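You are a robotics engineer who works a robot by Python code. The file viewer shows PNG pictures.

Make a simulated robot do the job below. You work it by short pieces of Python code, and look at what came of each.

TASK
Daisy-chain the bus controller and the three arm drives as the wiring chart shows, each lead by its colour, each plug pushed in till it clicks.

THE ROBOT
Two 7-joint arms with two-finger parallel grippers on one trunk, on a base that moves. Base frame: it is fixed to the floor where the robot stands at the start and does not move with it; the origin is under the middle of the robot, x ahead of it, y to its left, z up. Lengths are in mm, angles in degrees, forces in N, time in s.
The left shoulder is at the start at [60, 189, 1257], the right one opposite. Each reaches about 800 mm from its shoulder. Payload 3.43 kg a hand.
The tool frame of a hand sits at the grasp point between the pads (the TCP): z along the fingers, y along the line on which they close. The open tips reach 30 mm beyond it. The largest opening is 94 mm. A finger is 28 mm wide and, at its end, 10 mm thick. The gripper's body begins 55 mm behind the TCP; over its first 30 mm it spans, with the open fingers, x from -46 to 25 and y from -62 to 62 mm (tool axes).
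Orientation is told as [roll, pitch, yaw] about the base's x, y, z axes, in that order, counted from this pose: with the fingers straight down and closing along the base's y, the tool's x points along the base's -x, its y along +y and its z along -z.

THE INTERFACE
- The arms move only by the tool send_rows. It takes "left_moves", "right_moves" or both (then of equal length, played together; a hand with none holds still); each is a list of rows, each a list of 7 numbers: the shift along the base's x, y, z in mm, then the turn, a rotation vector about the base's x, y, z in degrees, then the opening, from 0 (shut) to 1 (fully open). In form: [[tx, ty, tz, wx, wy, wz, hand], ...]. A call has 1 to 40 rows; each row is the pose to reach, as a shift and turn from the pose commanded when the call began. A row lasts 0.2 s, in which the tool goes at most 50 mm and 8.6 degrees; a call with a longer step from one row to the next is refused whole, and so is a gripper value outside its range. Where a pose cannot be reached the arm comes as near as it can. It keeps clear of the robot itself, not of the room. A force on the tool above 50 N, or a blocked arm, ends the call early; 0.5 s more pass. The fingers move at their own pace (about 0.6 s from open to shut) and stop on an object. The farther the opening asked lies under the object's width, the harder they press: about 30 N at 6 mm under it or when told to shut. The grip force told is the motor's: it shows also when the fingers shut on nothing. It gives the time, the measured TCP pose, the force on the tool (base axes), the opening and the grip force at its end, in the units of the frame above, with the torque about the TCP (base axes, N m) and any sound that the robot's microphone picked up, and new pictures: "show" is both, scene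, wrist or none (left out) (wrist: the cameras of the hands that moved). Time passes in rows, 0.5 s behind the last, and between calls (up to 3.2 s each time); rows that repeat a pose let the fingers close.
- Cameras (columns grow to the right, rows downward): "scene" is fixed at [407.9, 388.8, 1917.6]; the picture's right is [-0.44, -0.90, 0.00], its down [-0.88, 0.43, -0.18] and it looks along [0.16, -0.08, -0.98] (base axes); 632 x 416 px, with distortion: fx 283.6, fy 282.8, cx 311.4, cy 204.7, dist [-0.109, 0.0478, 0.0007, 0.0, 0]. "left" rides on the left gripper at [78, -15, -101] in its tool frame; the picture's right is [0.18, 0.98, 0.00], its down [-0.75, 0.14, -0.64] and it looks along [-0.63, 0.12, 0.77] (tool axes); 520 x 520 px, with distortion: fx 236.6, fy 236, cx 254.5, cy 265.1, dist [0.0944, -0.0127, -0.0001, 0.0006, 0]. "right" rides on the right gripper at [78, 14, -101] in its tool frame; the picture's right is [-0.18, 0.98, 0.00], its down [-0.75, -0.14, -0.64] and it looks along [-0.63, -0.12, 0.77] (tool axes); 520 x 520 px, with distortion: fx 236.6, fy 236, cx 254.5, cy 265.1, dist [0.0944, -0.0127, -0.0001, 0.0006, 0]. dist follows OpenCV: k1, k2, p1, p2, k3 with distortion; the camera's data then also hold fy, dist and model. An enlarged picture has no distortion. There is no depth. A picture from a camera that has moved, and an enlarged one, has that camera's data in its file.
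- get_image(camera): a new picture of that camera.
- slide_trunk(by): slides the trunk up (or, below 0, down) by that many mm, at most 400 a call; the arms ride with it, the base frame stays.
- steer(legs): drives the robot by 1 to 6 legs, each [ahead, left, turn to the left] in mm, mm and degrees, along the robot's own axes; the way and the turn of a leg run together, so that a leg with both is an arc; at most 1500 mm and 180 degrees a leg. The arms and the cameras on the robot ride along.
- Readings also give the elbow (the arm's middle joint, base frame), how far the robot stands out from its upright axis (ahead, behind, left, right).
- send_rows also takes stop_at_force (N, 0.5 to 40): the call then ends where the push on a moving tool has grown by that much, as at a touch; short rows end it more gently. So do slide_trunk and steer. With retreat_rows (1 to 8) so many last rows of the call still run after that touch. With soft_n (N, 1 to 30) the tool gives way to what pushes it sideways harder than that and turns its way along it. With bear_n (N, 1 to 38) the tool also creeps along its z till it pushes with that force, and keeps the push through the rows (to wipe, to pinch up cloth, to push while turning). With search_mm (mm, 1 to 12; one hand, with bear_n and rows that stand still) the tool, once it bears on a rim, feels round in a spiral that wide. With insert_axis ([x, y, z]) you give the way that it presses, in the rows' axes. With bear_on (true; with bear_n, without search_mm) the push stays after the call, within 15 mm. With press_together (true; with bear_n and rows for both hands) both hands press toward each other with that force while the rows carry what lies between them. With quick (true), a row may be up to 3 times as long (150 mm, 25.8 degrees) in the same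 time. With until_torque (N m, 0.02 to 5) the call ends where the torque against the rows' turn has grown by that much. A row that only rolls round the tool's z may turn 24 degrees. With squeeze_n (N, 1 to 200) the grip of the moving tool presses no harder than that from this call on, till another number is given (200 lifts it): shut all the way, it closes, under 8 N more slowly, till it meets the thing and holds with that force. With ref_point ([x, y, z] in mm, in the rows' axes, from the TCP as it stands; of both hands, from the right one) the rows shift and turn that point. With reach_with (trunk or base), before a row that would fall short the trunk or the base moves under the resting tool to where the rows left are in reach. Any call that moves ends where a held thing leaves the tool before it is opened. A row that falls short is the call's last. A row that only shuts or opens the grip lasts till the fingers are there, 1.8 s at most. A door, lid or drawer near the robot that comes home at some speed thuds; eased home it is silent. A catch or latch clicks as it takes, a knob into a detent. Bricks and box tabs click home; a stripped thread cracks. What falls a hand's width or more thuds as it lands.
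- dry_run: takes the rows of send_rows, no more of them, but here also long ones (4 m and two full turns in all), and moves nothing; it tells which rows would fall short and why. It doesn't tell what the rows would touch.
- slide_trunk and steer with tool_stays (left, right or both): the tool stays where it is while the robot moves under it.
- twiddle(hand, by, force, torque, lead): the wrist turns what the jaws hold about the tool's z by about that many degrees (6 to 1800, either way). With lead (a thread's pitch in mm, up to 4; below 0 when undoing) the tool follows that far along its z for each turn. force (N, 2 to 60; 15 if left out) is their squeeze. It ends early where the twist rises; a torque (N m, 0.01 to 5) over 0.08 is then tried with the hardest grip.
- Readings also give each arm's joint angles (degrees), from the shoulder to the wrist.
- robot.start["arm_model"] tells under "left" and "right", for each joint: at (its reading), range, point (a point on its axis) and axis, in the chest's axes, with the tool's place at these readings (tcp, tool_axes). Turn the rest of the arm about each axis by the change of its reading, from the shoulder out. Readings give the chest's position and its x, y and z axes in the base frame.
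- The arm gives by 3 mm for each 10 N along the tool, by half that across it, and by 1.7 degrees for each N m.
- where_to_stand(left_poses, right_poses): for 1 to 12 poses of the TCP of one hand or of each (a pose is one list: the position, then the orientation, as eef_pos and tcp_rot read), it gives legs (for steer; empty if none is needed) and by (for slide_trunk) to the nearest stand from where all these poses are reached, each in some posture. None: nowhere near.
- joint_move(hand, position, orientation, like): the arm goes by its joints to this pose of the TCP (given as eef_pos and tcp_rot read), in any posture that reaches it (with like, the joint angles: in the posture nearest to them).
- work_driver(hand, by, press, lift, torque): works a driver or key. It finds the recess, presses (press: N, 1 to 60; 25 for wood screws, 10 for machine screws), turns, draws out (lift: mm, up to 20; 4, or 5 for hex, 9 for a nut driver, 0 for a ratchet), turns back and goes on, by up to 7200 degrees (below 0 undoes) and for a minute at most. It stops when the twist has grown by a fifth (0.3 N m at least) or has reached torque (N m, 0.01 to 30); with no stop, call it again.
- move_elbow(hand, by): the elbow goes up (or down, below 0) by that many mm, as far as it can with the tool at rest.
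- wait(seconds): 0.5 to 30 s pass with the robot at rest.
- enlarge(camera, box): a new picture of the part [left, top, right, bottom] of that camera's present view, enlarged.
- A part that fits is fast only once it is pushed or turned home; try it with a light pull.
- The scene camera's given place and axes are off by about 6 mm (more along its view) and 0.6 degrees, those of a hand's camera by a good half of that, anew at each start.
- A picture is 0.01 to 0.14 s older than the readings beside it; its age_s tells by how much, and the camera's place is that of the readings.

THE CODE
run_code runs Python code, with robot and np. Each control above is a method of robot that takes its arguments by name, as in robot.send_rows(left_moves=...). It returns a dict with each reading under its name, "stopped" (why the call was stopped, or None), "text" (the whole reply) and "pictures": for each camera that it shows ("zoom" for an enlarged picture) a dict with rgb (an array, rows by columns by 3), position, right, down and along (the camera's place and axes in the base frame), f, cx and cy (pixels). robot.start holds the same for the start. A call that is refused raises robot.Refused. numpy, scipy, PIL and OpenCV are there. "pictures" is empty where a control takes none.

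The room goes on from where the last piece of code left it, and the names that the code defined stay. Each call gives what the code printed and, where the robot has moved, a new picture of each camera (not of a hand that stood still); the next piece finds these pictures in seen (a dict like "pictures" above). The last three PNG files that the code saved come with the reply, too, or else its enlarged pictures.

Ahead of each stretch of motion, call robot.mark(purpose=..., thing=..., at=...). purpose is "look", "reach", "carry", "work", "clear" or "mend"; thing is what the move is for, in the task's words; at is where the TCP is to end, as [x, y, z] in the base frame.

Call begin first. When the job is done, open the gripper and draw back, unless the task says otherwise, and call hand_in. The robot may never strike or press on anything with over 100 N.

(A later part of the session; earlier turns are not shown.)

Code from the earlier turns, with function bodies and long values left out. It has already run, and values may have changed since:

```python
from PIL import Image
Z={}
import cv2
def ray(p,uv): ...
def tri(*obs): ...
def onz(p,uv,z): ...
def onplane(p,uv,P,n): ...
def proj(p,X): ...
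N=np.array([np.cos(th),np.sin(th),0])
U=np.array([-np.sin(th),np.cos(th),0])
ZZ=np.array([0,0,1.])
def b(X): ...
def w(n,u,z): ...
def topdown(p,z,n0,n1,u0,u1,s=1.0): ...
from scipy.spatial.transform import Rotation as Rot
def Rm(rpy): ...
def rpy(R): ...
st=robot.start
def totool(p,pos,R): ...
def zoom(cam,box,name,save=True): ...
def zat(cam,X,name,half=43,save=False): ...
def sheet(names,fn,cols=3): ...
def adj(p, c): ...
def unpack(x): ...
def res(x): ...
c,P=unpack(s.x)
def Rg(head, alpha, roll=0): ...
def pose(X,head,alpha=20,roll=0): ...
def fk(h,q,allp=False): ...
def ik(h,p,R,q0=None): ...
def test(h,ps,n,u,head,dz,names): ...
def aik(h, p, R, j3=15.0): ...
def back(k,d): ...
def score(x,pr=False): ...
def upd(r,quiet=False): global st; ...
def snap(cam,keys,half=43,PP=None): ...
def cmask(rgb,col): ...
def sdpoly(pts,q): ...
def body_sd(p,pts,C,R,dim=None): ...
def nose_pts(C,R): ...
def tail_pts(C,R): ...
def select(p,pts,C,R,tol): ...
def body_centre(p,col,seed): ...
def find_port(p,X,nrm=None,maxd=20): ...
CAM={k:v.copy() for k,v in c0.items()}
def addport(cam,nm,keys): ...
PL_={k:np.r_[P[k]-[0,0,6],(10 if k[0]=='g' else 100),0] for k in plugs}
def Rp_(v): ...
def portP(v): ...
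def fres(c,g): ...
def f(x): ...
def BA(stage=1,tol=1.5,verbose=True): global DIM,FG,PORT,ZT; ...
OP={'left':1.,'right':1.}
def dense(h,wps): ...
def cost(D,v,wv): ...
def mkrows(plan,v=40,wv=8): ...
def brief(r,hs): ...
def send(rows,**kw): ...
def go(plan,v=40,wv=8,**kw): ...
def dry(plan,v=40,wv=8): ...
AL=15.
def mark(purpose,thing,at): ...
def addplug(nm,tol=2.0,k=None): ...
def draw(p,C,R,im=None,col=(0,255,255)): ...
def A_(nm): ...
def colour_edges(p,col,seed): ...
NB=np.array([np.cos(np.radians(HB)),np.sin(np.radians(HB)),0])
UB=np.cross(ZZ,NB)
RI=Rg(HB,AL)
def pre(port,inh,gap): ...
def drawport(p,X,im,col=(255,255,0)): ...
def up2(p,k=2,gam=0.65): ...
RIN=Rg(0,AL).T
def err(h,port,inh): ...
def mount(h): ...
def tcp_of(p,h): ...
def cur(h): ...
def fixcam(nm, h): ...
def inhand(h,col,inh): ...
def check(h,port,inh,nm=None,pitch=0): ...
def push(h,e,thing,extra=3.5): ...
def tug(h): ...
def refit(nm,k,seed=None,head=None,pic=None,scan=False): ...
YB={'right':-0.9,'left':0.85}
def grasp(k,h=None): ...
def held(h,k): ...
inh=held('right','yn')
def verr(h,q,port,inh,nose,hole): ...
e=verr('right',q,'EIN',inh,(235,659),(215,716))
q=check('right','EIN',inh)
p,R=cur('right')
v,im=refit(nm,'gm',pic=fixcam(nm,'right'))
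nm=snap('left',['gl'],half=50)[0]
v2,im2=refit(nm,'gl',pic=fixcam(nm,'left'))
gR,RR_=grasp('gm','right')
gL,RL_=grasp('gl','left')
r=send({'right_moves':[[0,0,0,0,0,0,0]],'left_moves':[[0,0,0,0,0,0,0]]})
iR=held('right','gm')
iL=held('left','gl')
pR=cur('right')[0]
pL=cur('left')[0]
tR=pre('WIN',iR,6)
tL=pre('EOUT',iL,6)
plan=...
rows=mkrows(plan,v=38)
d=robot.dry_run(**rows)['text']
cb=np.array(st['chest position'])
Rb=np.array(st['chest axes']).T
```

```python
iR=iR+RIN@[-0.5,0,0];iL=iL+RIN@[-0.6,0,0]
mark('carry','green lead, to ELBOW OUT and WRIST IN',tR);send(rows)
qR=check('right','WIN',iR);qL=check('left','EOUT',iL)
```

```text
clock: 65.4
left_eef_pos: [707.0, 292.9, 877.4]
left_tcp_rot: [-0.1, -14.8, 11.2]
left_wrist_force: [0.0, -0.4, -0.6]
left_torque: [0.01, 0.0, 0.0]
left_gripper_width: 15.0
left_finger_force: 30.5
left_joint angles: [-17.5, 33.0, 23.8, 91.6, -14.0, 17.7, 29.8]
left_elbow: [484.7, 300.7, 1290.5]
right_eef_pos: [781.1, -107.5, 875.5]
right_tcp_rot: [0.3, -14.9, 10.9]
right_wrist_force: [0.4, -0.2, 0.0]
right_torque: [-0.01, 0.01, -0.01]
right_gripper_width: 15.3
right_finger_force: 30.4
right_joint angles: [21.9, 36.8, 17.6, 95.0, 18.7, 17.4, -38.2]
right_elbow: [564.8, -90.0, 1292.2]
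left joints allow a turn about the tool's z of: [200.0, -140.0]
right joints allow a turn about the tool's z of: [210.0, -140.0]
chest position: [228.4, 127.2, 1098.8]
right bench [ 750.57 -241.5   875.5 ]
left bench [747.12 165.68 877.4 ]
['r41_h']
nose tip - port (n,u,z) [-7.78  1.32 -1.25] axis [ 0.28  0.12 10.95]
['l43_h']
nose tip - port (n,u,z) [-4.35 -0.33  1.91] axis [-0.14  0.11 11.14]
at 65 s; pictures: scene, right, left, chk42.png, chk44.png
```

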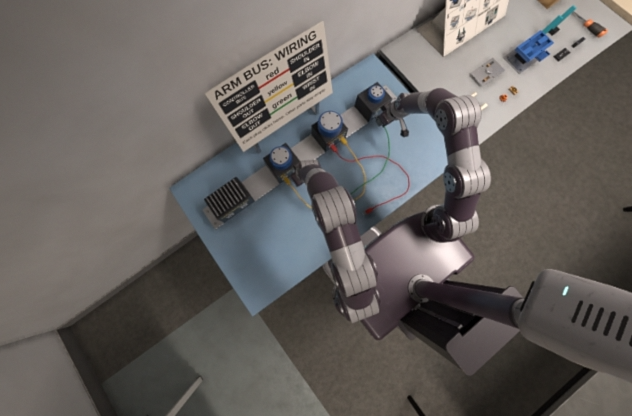

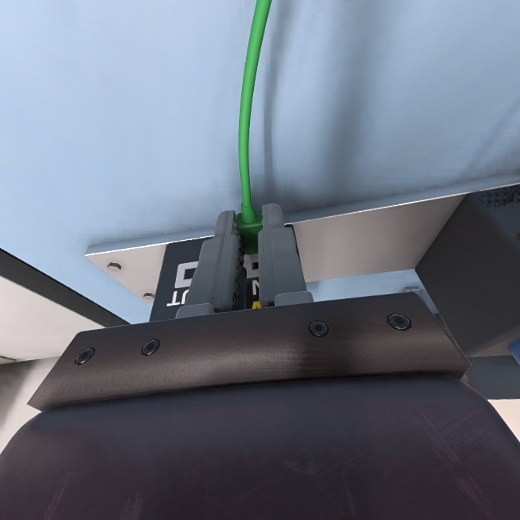

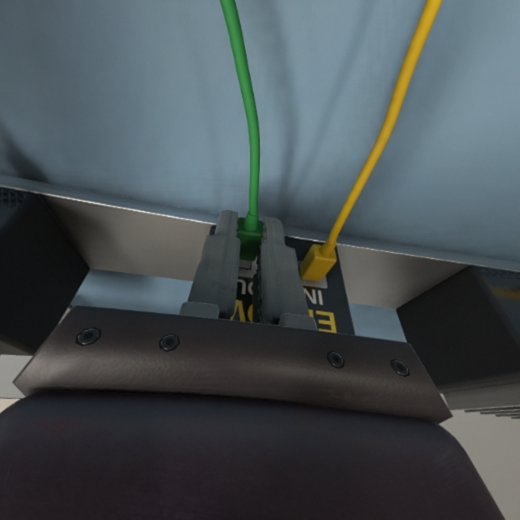

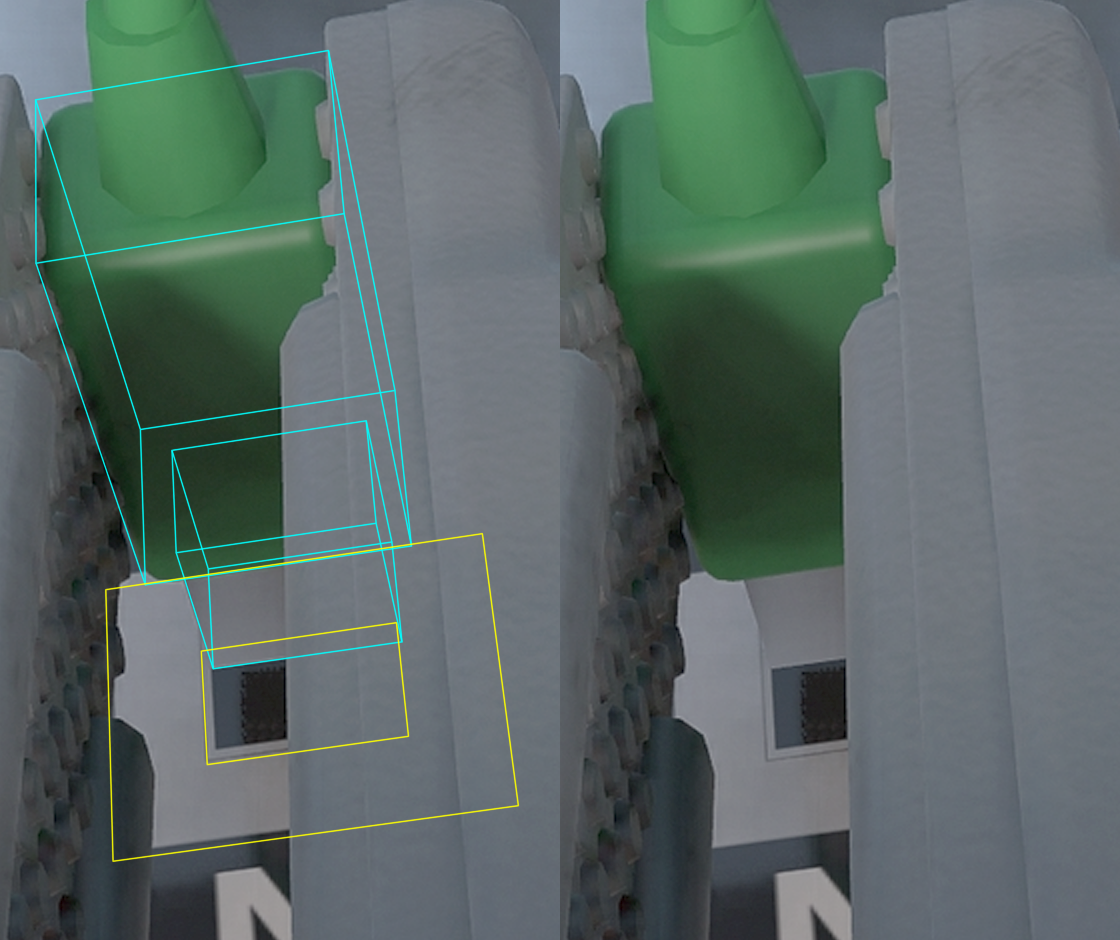

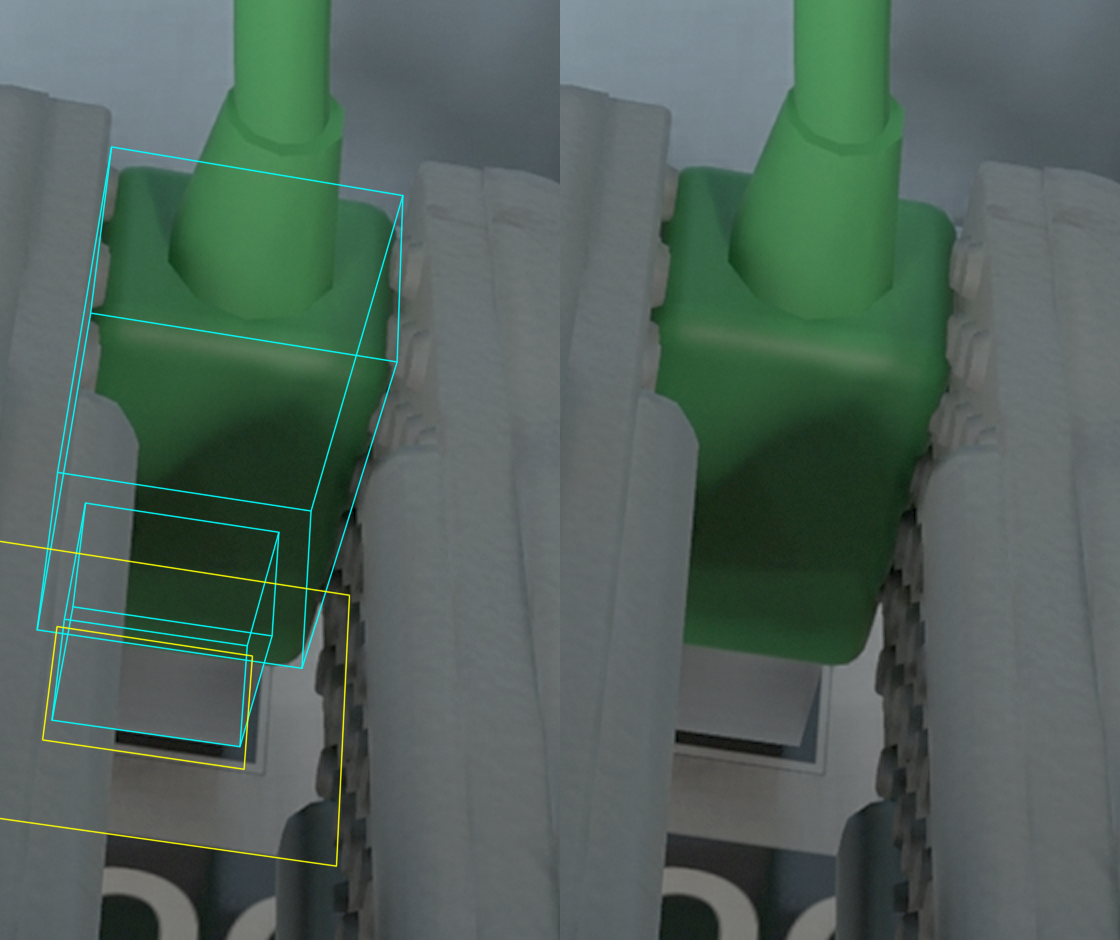

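```python
eR=verr('right',qR,'WIN',iR,(210,670),(215,749));eL=verr('left',qL,'EOUT',iL,(240,746),(255,764))
r=push('left',eL,'green lead, plug into ELBOW OUT')
assert 'snap' in r['text']
r=tug('left');assert np.array(r['left_wrist_force'])@NB>1.5
qL=check('left','EOUT',iL)
mark('clear','green plug in ELBOW OUT',cur('left')[0]);send({'left_moves':[[*(1*NB),0,0,0,0.32]]})
r=push('right',eR,'green lead, plug into WRIST IN')
if 'snap' in r['text']: tug('right')
qR=check('right','WIN',iR)
```

```text
seen error [-7.27  0.43 -0.33]
seen error [-4.03 -0.94  2.25]
clock: 67.3
left_eef_pos: [721.7, 297.2, 876.3]
left_tcp_rot: [-0.1, -14.5, 11.1]
left_wrist_force: [-7.8, -4.1, 0.9]
left_torque: [-0.1, 0.16, -0.09]
left_gripper_width: 15.0
left_finger_force: 30.0
left_joint angles: [-16.7, 36.4, 21.9, 87.9, -11.5, 20.2, 26.4]
left_elbow: [489.9, 302.4, 1280.3]
left joints allow a turn about the tool's z of: [200.0, -140.0]
chest position: [225.0, 125.3, 1098.0]
heard: snap
left bench [762.34 167.36 876.3 ]
depth 11.32716261737427
clock: 67.9
left_eef_pos: [721.7, 297.1, 876.0]
left_tcp_rot: [-0.1, -15.0, 11.2]
left_wrist_force: [1.5, 2.2, 0.6]
left_torque: [0.07, -0.07, 0.11]
left_gripper_width: 15.0
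left_finger_force: 30.2
left_joint angles: [-16.9, 35.7, 22.4, 88.5, -12.6, 19.2, 27.7]
left_elbow: [491.6, 301.6, 1281.7]
left joints allow a turn about the tool's z of: [200.0, -140.0]
chest position: [228.0, 126.9, 1097.9]
left bench [762.33 167.26 876.  ]
moved -0.6178681260381433
['l45_h']
nose tip - port (n,u,z) [10.43  1.24 -0.26] axis [-0.08  0.03 11.17]
clock: 68.6
left_eef_pos: [721.0, 297.2, 874.4]
left_tcp_rot: [0.0, -15.0, 11.2]
left_wrist_force: [-0.6, -0.9, -0.8]
left_torque: [-0.01, 0.02, 0.01]
left_gripper_width: 30.1
left_finger_force: 0.0
left_joint angles: [-16.9, 35.7, 22.6, 88.6, -13.0, 19.0, 28.1]
left_elbow: [491.6, 301.6, 1281.7]
left joints allow a turn about the tool's z of: [200.0, -140.0]
chest position: [228.2, 126.8, 1097.9]
left bench [761.65 167.48 874.4 ]
clock: 70.8
right_eef_pos: [798.3, -104.9, 876.4]
right_tcp_rot: [0.5, -14.2, 10.9]
right_wrist_force: [-11.3, 0.4, 2.0]
right_torque: [0.01, 0.21, 0.05]
right_gripper_width: 15.3
right_finger_force: 29.8
right_joint angles: [21.0, 40.3, 15.1, 90.6, 14.8, 21.2, -33.5]
right_elbow: [570.1, -87.0, 1284.9]
right joints allow a turn about the tool's z of: [200.0, -140.0]
chest position: [225.2, 126.2, 1098.8]
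heard: snap
right bench [ 767.96 -241.93  876.4 ]
depth 10.524271044573672
clock: 71.6
right_eef_pos: [797.9, -105.0, 875.9]
right_tcp_rot: [0.3, -15.1, 10.9]
right_wrist_force: [3.7, 2.3, -1.1]
right_torque: [0.06, -0.06, 0.05]
right_gripper_width: 15.3
right_finger_force: 29.8
right_joint angles: [21.3, 39.0, 16.2, 91.9, 17.0, 19.4, -35.8]
right_elbow: [570.2, -88.1, 1282.7]
right joints allow a turn about the tool's z of: [210.0, -140.0]
chest position: [228.2, 127.3, 1098.4]
right bench [ 767.55 -241.96  875.9 ]
moved -0.3662676993914256
['r47_h']
nose tip - port (n,u,z) [9.91 0.87 0.19] axis [ 0.32 -0.12 11.04]
at 72 s; pictures: scene, right, left, chk46.png, chk48.png
```

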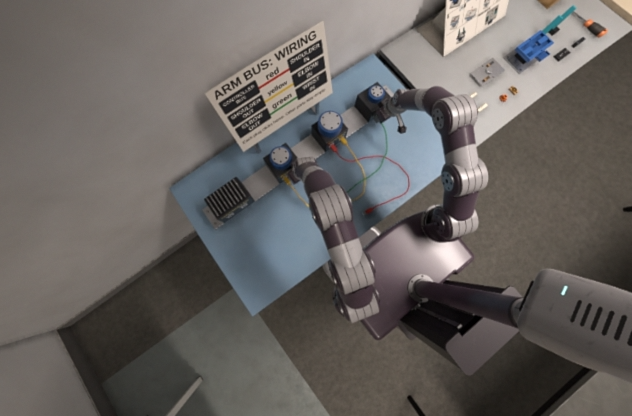

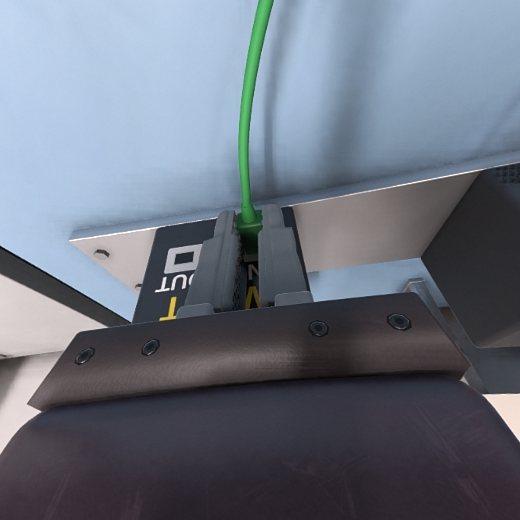

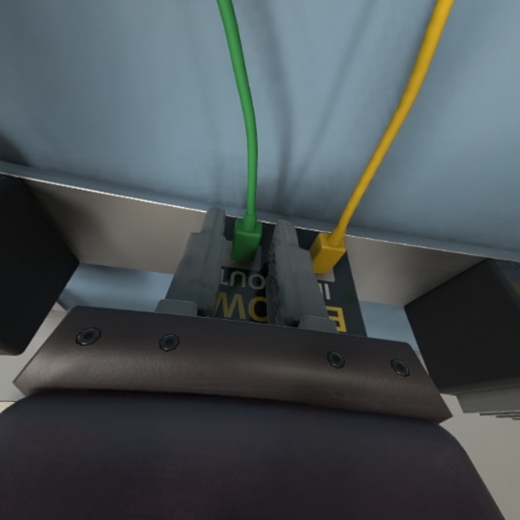

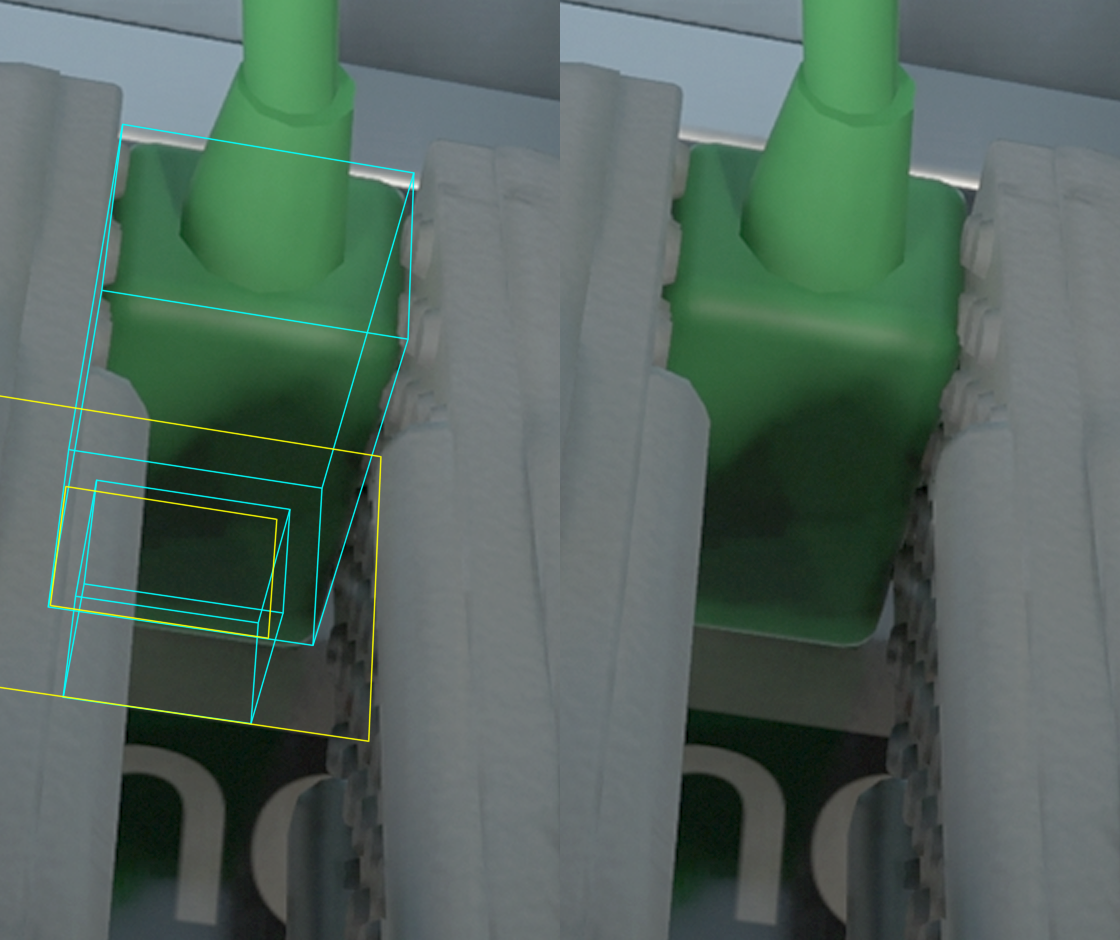

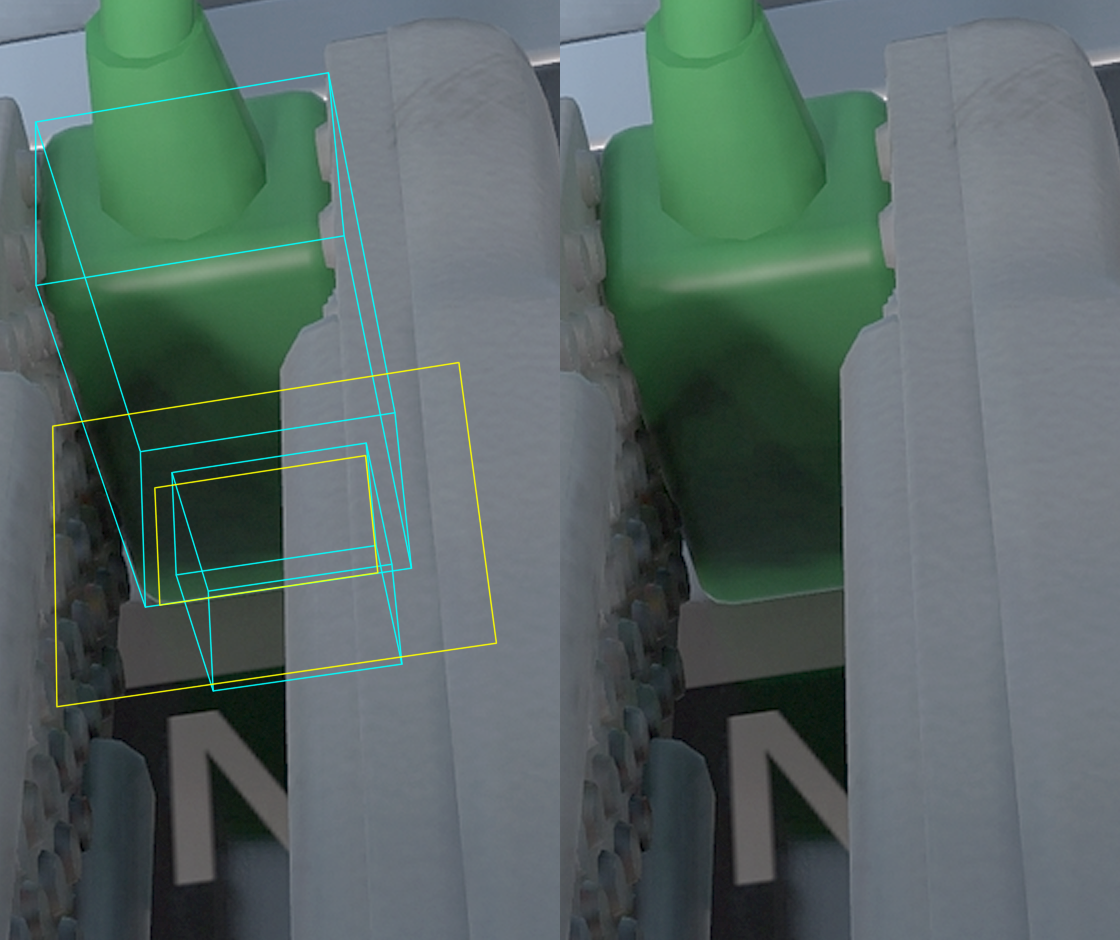

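```python
nm=snap('scene',['rn'],half=35)[0];v,im=refit(nm,'rn');PL_['rn']=v;P['rn']=v[:3]
def mapnow(fn):
    p=adj(zoom('scene',[200,85,440,243],'big',False),CAM['s'])
    im=topdown(p,806,400,860,-350,540,1.4).copy()
    for n in range(400,860,100): cv2.putText(im,'- '+str(n),(0,int((860-n)*1.4)+4),0,0.4,(255,255,0))
    for u in range(-300,540,100): cv2.putText(im,'|'+str(u),(int((540-u)*1.4),12),0,0.4,(255,255,0))
    return im
m=mapnow('');Image.fromarray(m).save('map2.png');Image.fromarray(np.hstack([im,Z[nm]['rgb']])).save('v9.png')
g,R=grasp('rn','left');pL,RLc=cur('left');pR,RRc=cur('right');parkR=w(600,-330,1000)
OPs=dict(OP);OP['right']=0.32
plan={'left':[(pL+[0,0,40]-16*NB,RLc,0.32),(w(600,80,945),Rg(60,AL),0.36),(g+[0,0,65]+8*N,R,0.38),(g+[0,0,22],R,0.38)],'right':[(pR+[0,0,40]-16*NB,RRc,0.32),(parkR,Rg(11,0),1.0)]}
dry(plan);OP.update(OPs)
print(aik('left',Rb.T@(g-cb),Rb.T@R,10),aik('left',Rb.T@(g-cb),Rb.T@R,25))
```

```text
['s49_rn']
s49_rn rn [490.49  19.89 805.8 ] 93.4 rms 0.33 was [490.53  20.72 806.29] 101.6
rows 15 every row is in reach
(np.float64(-61.79046825406269), np.float64(378.47552542451456), np.float64(-17.669236251262983), np.float64(31.042721923439434), np.float64(159.65783346556145)) (np.float64(-61.79046825406269), np.float64(378.47552542451456), np.float64(-16.589387721475287), np.float64(33.24409885239868), np.float64(158.38275094401305))
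at 72 s; pictures: scene, map2.png, v9.png
```

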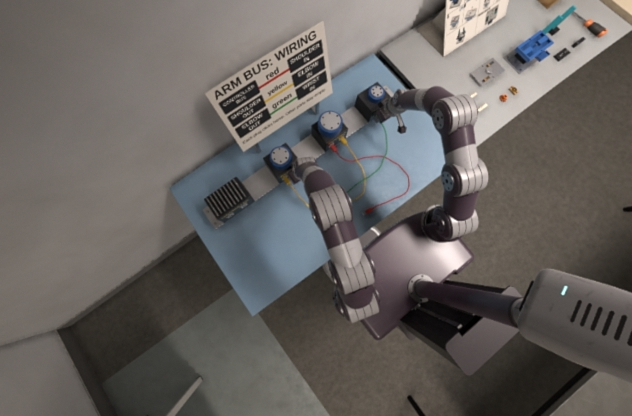

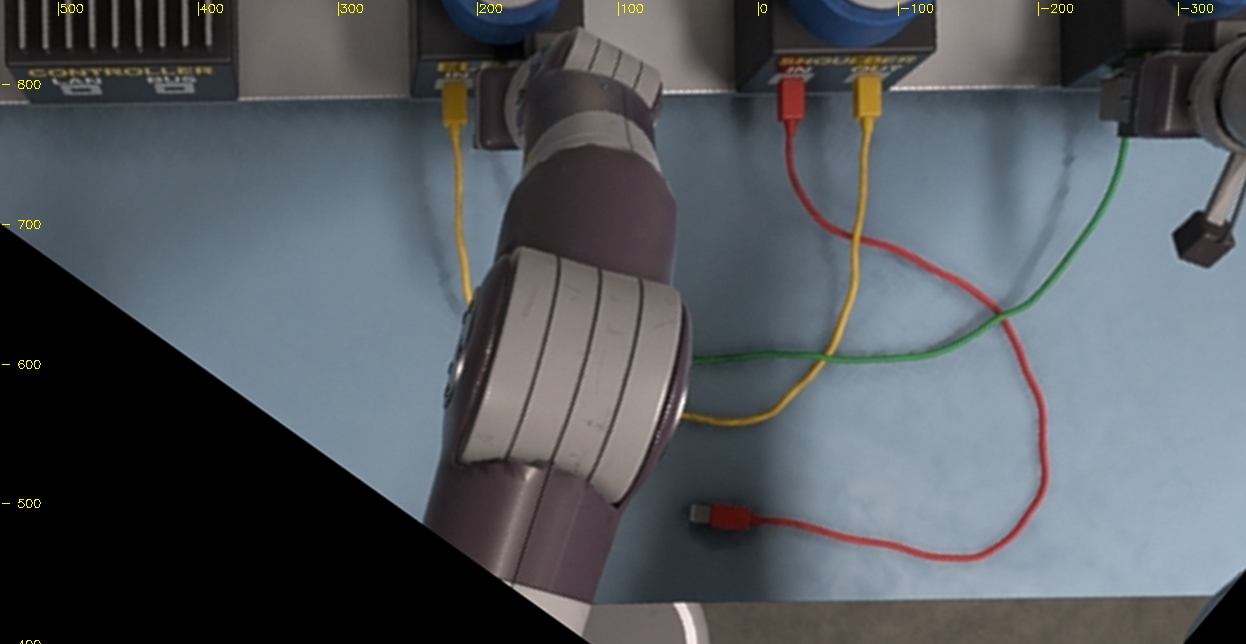

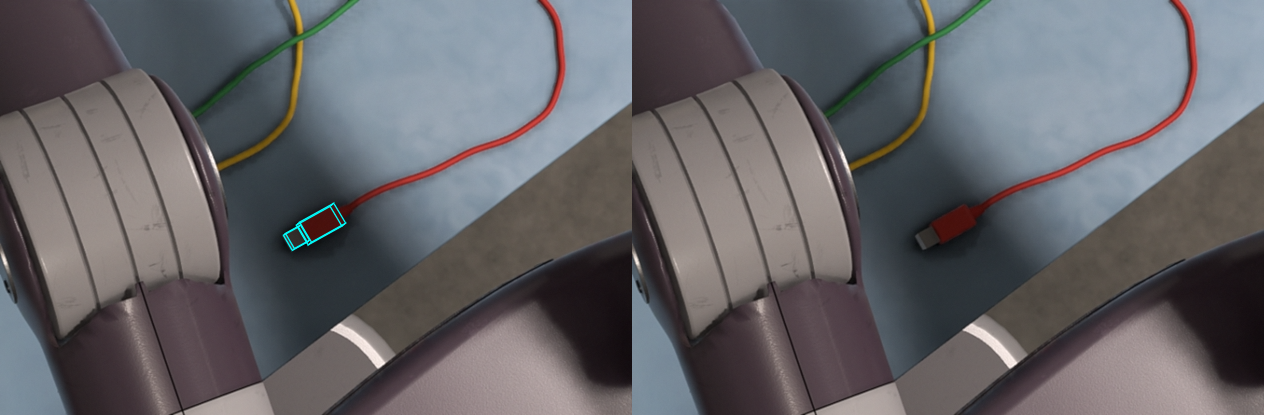

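```python
mark('clear','green plug in WRIST IN',parkR);send({'right_moves':[[*(1.3*NB),0,0,0,0.32]]})
mark('reach','red lead, plug for CONTROLLER BUS',g);go(plan)
nm=snap('left',['rn'],half=50)[0];v,im=refit(nm,'rn',pic=fixcam(nm,'left'));Image.fromarray(im).save('v10.png')
```

```text
clock: 72.3
right_eef_pos: [798.5, -107.1, 875.6]
right_tcp_rot: [0.4, -15.0, 10.8]
right_wrist_force: [-0.1, 0.0, -0.2]
right_torque: [0.0, -0.03, -0.02]
right_gripper_width: 30.0
right_finger_force: 0.0
right_joint angles: [21.5, 39.3, 16.1, 91.6, 17.0, 19.6, -36.0]
right_elbow: [567.2, -89.0, 1281.1]
right joints allow a turn about the tool's z of: [210.0, -140.0]
chest position: [227.7, 126.4, 1099.2]
right bench [ 767.77 -244.13  875.6 ]
clock: 75.7
left_eef_pos: [478.3, 92.3, 858.5]
left_tcp_rot: [0.3, -15.1, 92.8]
left_wrist_force: [-0.1, -0.6, -0.7]
left_torque: [-0.02, 0.0, -0.02]
left_gripper_width: 35.8
left_finger_force: 0.1
left_joint angles: [-61.9, 26.7, 33.7, 95.5, -14.5, 37.3, 155.6]
left_elbow: [389.9, 150.5, 1291.3]
right_eef_pos: [648.1, -220.0, 1001.3]
right_tcp_rot: [0.1, -0.2, 11.1]
right_wrist_force: [0.2, -0.6, -0.1]
right_torque: [0.05, -0.01, 0.0]
right_gripper_width: 92.6
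right_finger_force: 0.1
right_joint angles: [39.9, 16.1, 13.0, 105.7, 0.1, 44.9, -39.3]
right_elbow: [455.0, -117.9, 1373.7]
left joints allow a turn about the tool's z of: [40.0, -10.0]
right joints allow a turn about the tool's z of: [210.0, -130.0]
chest position: [226.5, 125.4, 1098.6]
left bench [487.06   7.84 858.5 ]
right bench [ 600.05 -329.2  1001.3 ]
['l50_rn']
l50_rn rn [489.11  20.82 805.8 ] 93.2 rms 0.9 was [490.49  19.89 805.8 ] 93.4
at 76 s; pictures: scene, right, left, v10.png
```

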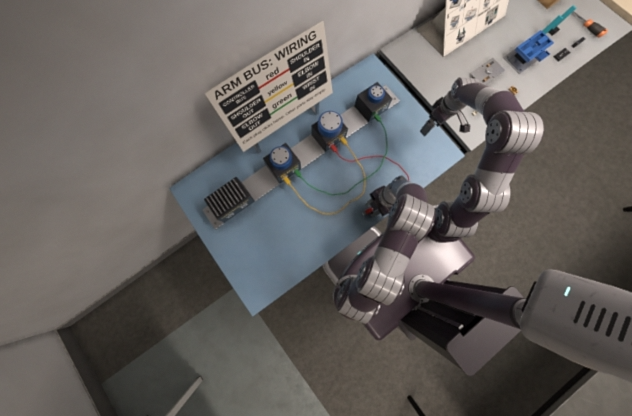

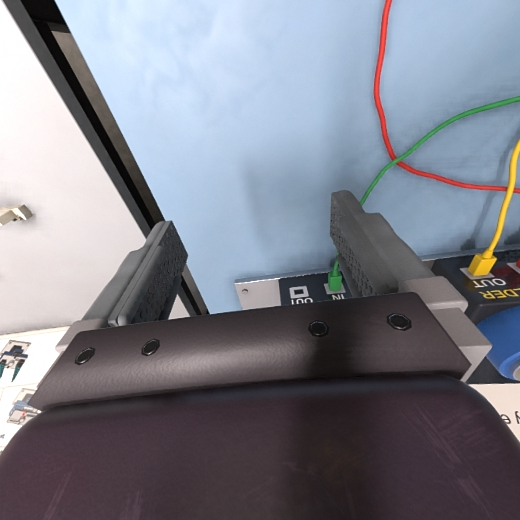

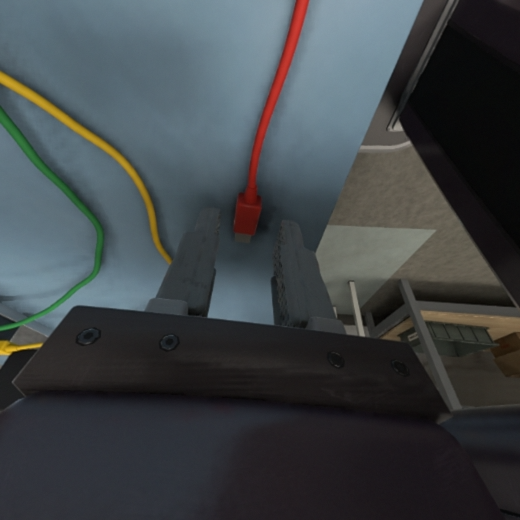

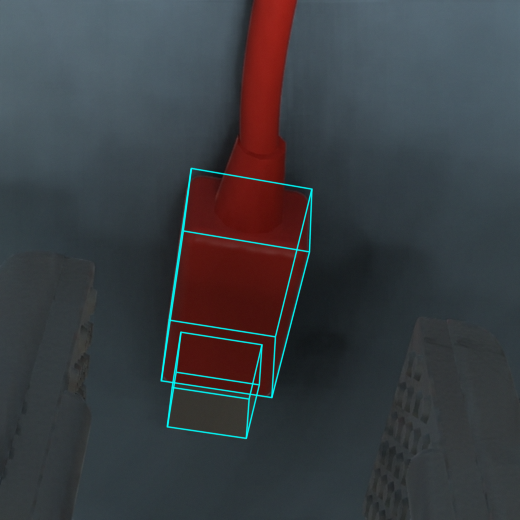

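```python
PL_['rn']=v;g,R=grasp('rn','left')
r=go({'left':[(g,R,0.38)]},v=10,stop_at_force=6)
assert cur('left')[0][2]<836
r=send({'left_moves':[[0,0,0.5 if r['stopped'] else 0,0,0,0,0]]})
assert 13<r['left_gripper_width']<17
inh=held('left','rn')+RIN@[-0.5,0,0]
p,R=cur('left');t=pre('BUS',inh,6)
plan={'left':[(p+[0,0,55]+15*N+15*U,Rg(90,AL),0),(w(650,200,945),Rg(65,AL),0),(w(712,370,915),Rg(25,AL),0),(t-16*NB+[0,0,6],RI,0),(t,RI,0)]}
rows=mkrows(plan,v=30);d=robot.dry_run(**rows)['text'];print(len(rows['left_moves']),d)
for a in rows['left_moves']:
    A=p+a[:3];print(b(A).round(),np.round(aik('left',Rb.T@(A-cb),Rb.T@Rot.from_rotvec(a[3:6],degrees=True).as_matrix()@R,22)[2:]))
check('left','BUS',inh);
```

```text
clock: 77.1
left_eef_pos: [479.1, 94.7, 831.7]
left_tcp_rot: [0.1, -14.9, 93.4]
left_wrist_force: [2.6, 1.5, 2.6]
left_torque: [0.03, 0.02, -0.04]
left_gripper_width: 35.6
left_finger_force: 0.1
left_joint angles: [-61.5, 29.7, 35.5, 93.8, -16.1, 33.9, 157.6]
left_elbow: [399.3, 142.9, 1273.0]
left joints allow a turn about the tool's z of: [40.0, -10.0]
chest position: [226.5, 125.8, 1098.7]
left bench [488.27  10.07 831.7 ]
clock: 77.7
left_eef_pos: [479.8, 96.5, 831.8]
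left_tcp_rot: [0.1, -14.9, 93.4]
left_wrist_force: [1.2, -0.4, 2.8]
left_mean force: [1.2, 0.01, 2.76]
left_torque: [-0.04, -0.01, 0.01]
left_gripper_width: 14.8
left_finger_force: 30.1
left_joint angles: [-61.6, 29.6, 35.6, 93.9, -16.1, 33.8, 157.6]
left_elbow: [399.6, 144.1, 1275.3]
left joints allow a turn about the tool's z of: [40.0, -10.0]
chest position: [226.5, 125.6, 1098.6]
left bench [489.27  11.72 831.8 ]
by pose [-2.51  1.12 28.08]
['l51_h']
edge residuals rear,front [nan  0.]
by picture [-3.15  0.85 28.25]
21 every row is in reach
[490.  12. 844.] [-17.  33. 158.]
[495.  17. 867.] [-16.  36. 155.]
[507.  29. 891.] [-17.  38. 151.]
[525.  47. 905.] [-19.  38. 146.]
[544.  66. 915.] [-21.  38. 140.]
[564.  87. 924.] [-23.  38. 135.]
[583. 108. 930.] [-24.  37. 129.]
[602. 130. 936.] [-26.  36. 122.]
[620. 153. 941.] [-27.  35. 115.]
[637. 177. 944.] [-28.  34. 108.]
[651. 203. 945.] [-29.  32.  99.]
[663. 230. 944.] [-30.  29.  90.]
[673. 257. 941.] [-30.  25.  80.]
[683. 285. 937.] [-28.  22.  67.]
[692. 312. 932.] [-24.  19.  51.]
[701. 340. 925.] [-16.  17.  32.]
[711. 366. 916.] [-5. 16.  9.]
[718. 389. 903.] [  7.  16. -13.]
[724. 407. 886.] [ 16.  16. -32.]
[736. 411. 877.] [ 16.  17. -32.]
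[743. 410. 875.] [ 15.  18. -31.]
['l52_h']
nose tip - port (n,u,z) [-297.37 -361.13  -43.25] axis [ 0.09  0.1  93.42]
at 78 s; pictures: scene, left, chk53.png
```

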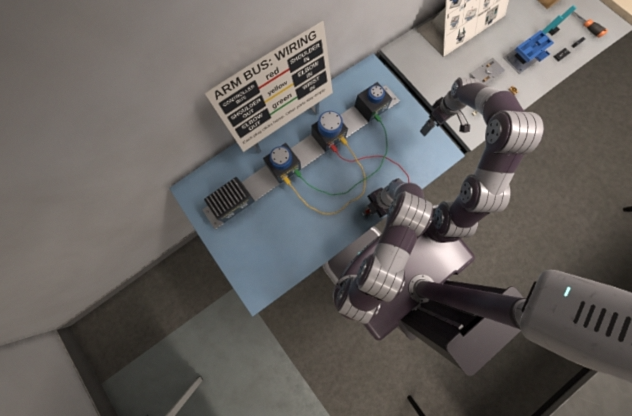

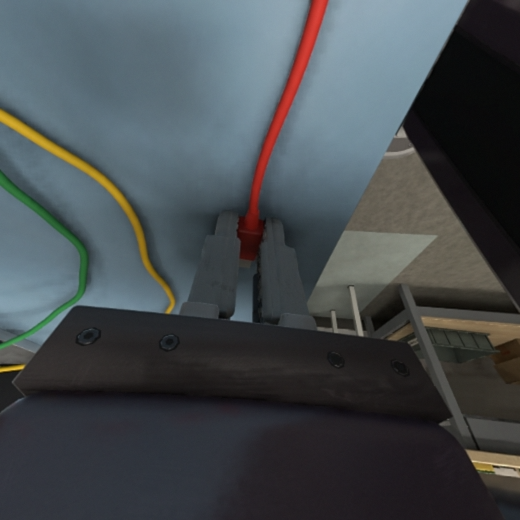

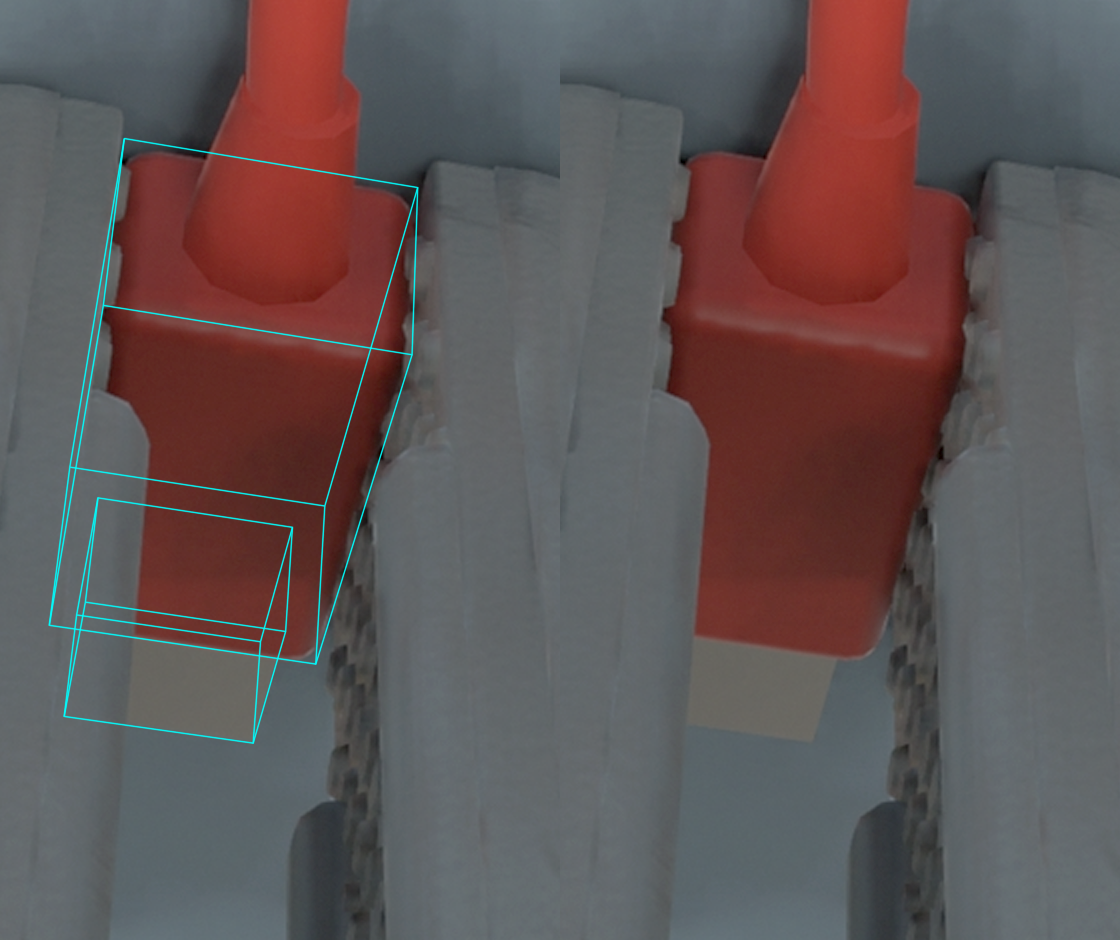

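```python
mark('carry','red lead, plug for CONTROLLER BUS',t)
r=go({'left':[(p+[0,0,55]+15*N+15*U,Rg(90,AL),0),(w(640,190,940),Rg(65,AL),0),(w(695,320,922),Rg(36,AL),0)]},v=30)
assert not r['stopped'] and np.linalg.norm(r['left_wrist_force'])<3
r=go({'left':[(t-18*NB-6*UB+[0,0,7],Rg(12,AL),0),(t,RI,0)]},v=10,stop_at_force=4)
q=check('left','BUS',inh);Image.fromarray(mapnow('')).save('map3.png')
```

```text
clock: 81.6
left_eef_pos: [631.2, 434.2, 923.8]
left_tcp_rot: [-0.2, -15.0, 36.1]
left_wrist_force: [-0.1, 0.2, -0.2]
left_torque: [-0.01, 0.0, -0.02]
left_gripper_width: 14.8
left_finger_force: 30.0
left_joint angles: [1.6, 20.5, 22.0, 108.4, -20.1, 16.1, 41.4]
left_elbow: [431.2, 368.8, 1340.5]
left joints allow a turn about the tool's z of: [220.0, -130.0]
chest position: [226.9, 127.2, 1098.1]
left bench [697.01 318.   923.8 ]
clock: 86.9
left_eef_pos: [659.5, 535.2, 874.0]
left_tcp_rot: [-0.1, -15.0, 11.0]
left_wrist_force: [-0.2, -0.4, -0.2]
left_torque: [-0.02, -0.02, 0.03]
left_gripper_width: 14.8
left_finger_force: 29.7
left_joint angles: [17.4, 36.6, 18.5, 94.2, 16.4, 17.1, -33.2]
left_elbow: [458.4, 446.6, 1288.6]
left joints allow a turn about the tool's z of: [140.0, -210.0]
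chest position: [227.1, 127.6, 1098.1]
left bench [742.42 412.55 874.  ]
['l54_h']
nose tip - port (n,u,z) [-6.79  2.17 -2.09] axis [-0.11 -0.02 10.98]
at 87 s; pictures: scene, left, chk55.png, map3.png
```

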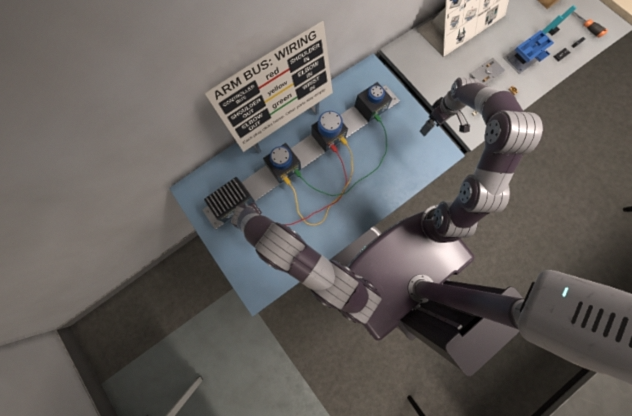

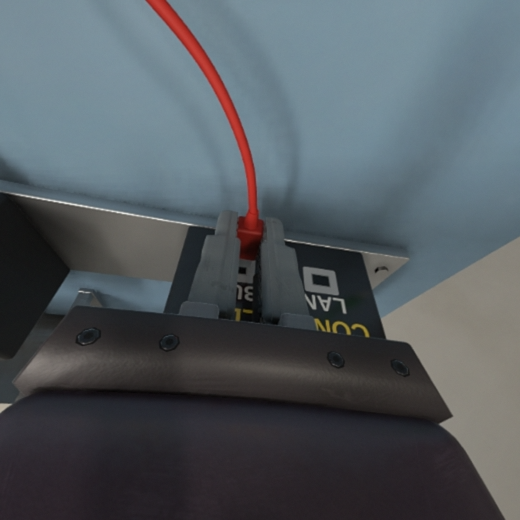

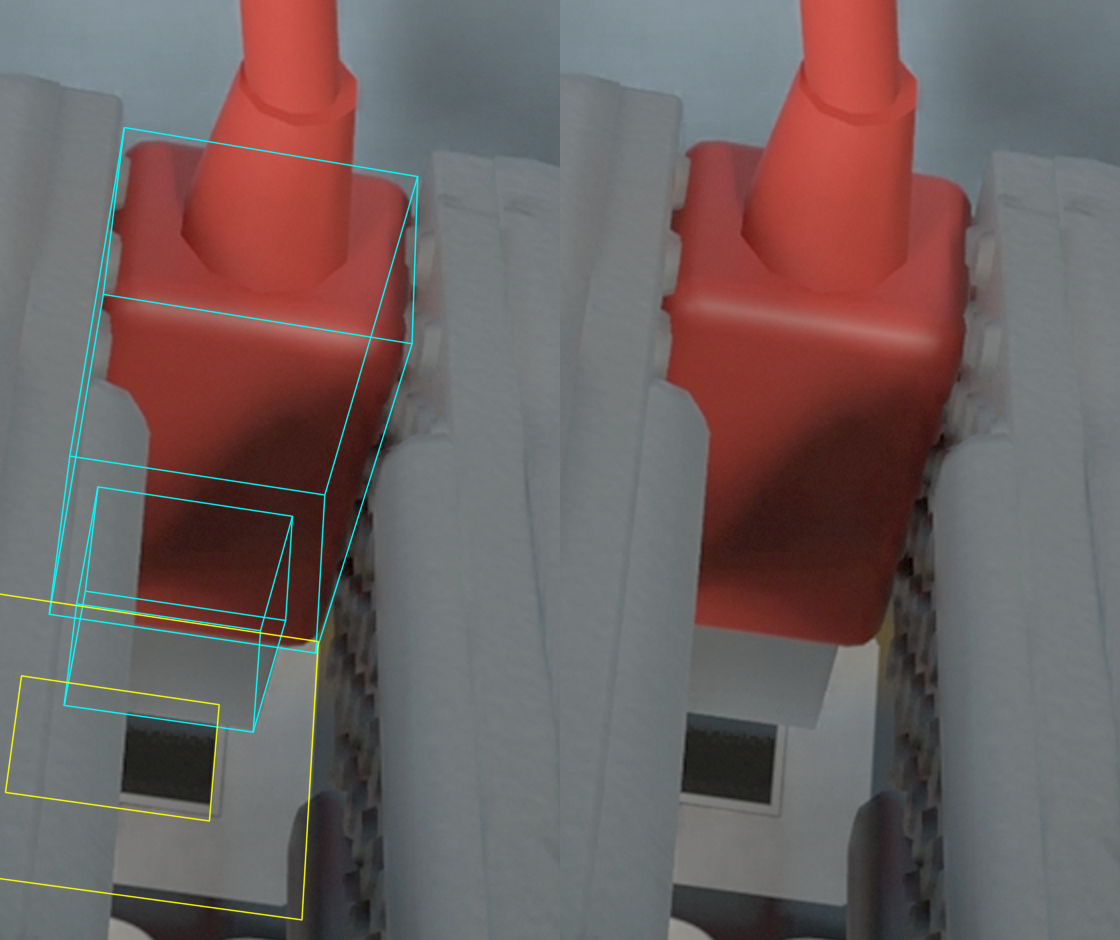

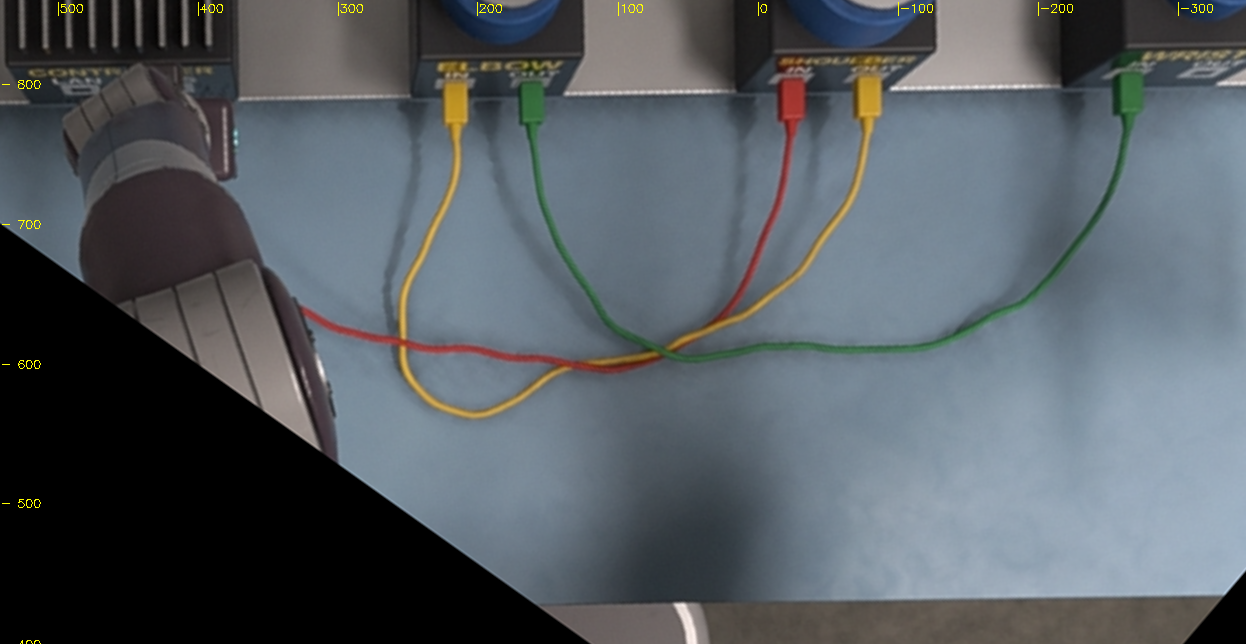

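```python
e=verr('left',q,'BUS',inh,(255,729),(210,805))
r=push('left',e,'red lead, plug into CONTROLLER BUS')
if 'snap' in r['text']: tug('left')
q=check('left','BUS',inh)
```

```text
seen error [-6.33  2.41 -1.33]
clock: 89.0
left_eef_pos: [675.9, 535.4, 876.6]
left_tcp_rot: [-0.1, -14.7, 11.2]
left_wrist_force: [-8.6, 0.2, 3.4]
left_torque: [0.01, 0.14, 0.07]
left_gripper_width: 14.8
left_finger_force: 30.2
left_joint angles: [16.2, 39.5, 16.4, 90.7, 12.6, 19.8, -28.2]
left_elbow: [466.3, 441.5, 1281.3]
left joints allow a turn about the tool's z of: [140.0, -200.0]
chest position: [225.9, 127.5, 1097.5]
left bench [758.6 409.9 876.6]
depth 10.277066161332868
['l56_h']
nose tip - port (n,u,z) [ 9.64 -0.23  0.46] axis [-0.1   0.37 11.17]
at 89 s; pictures: scene, left, chk57.png
```

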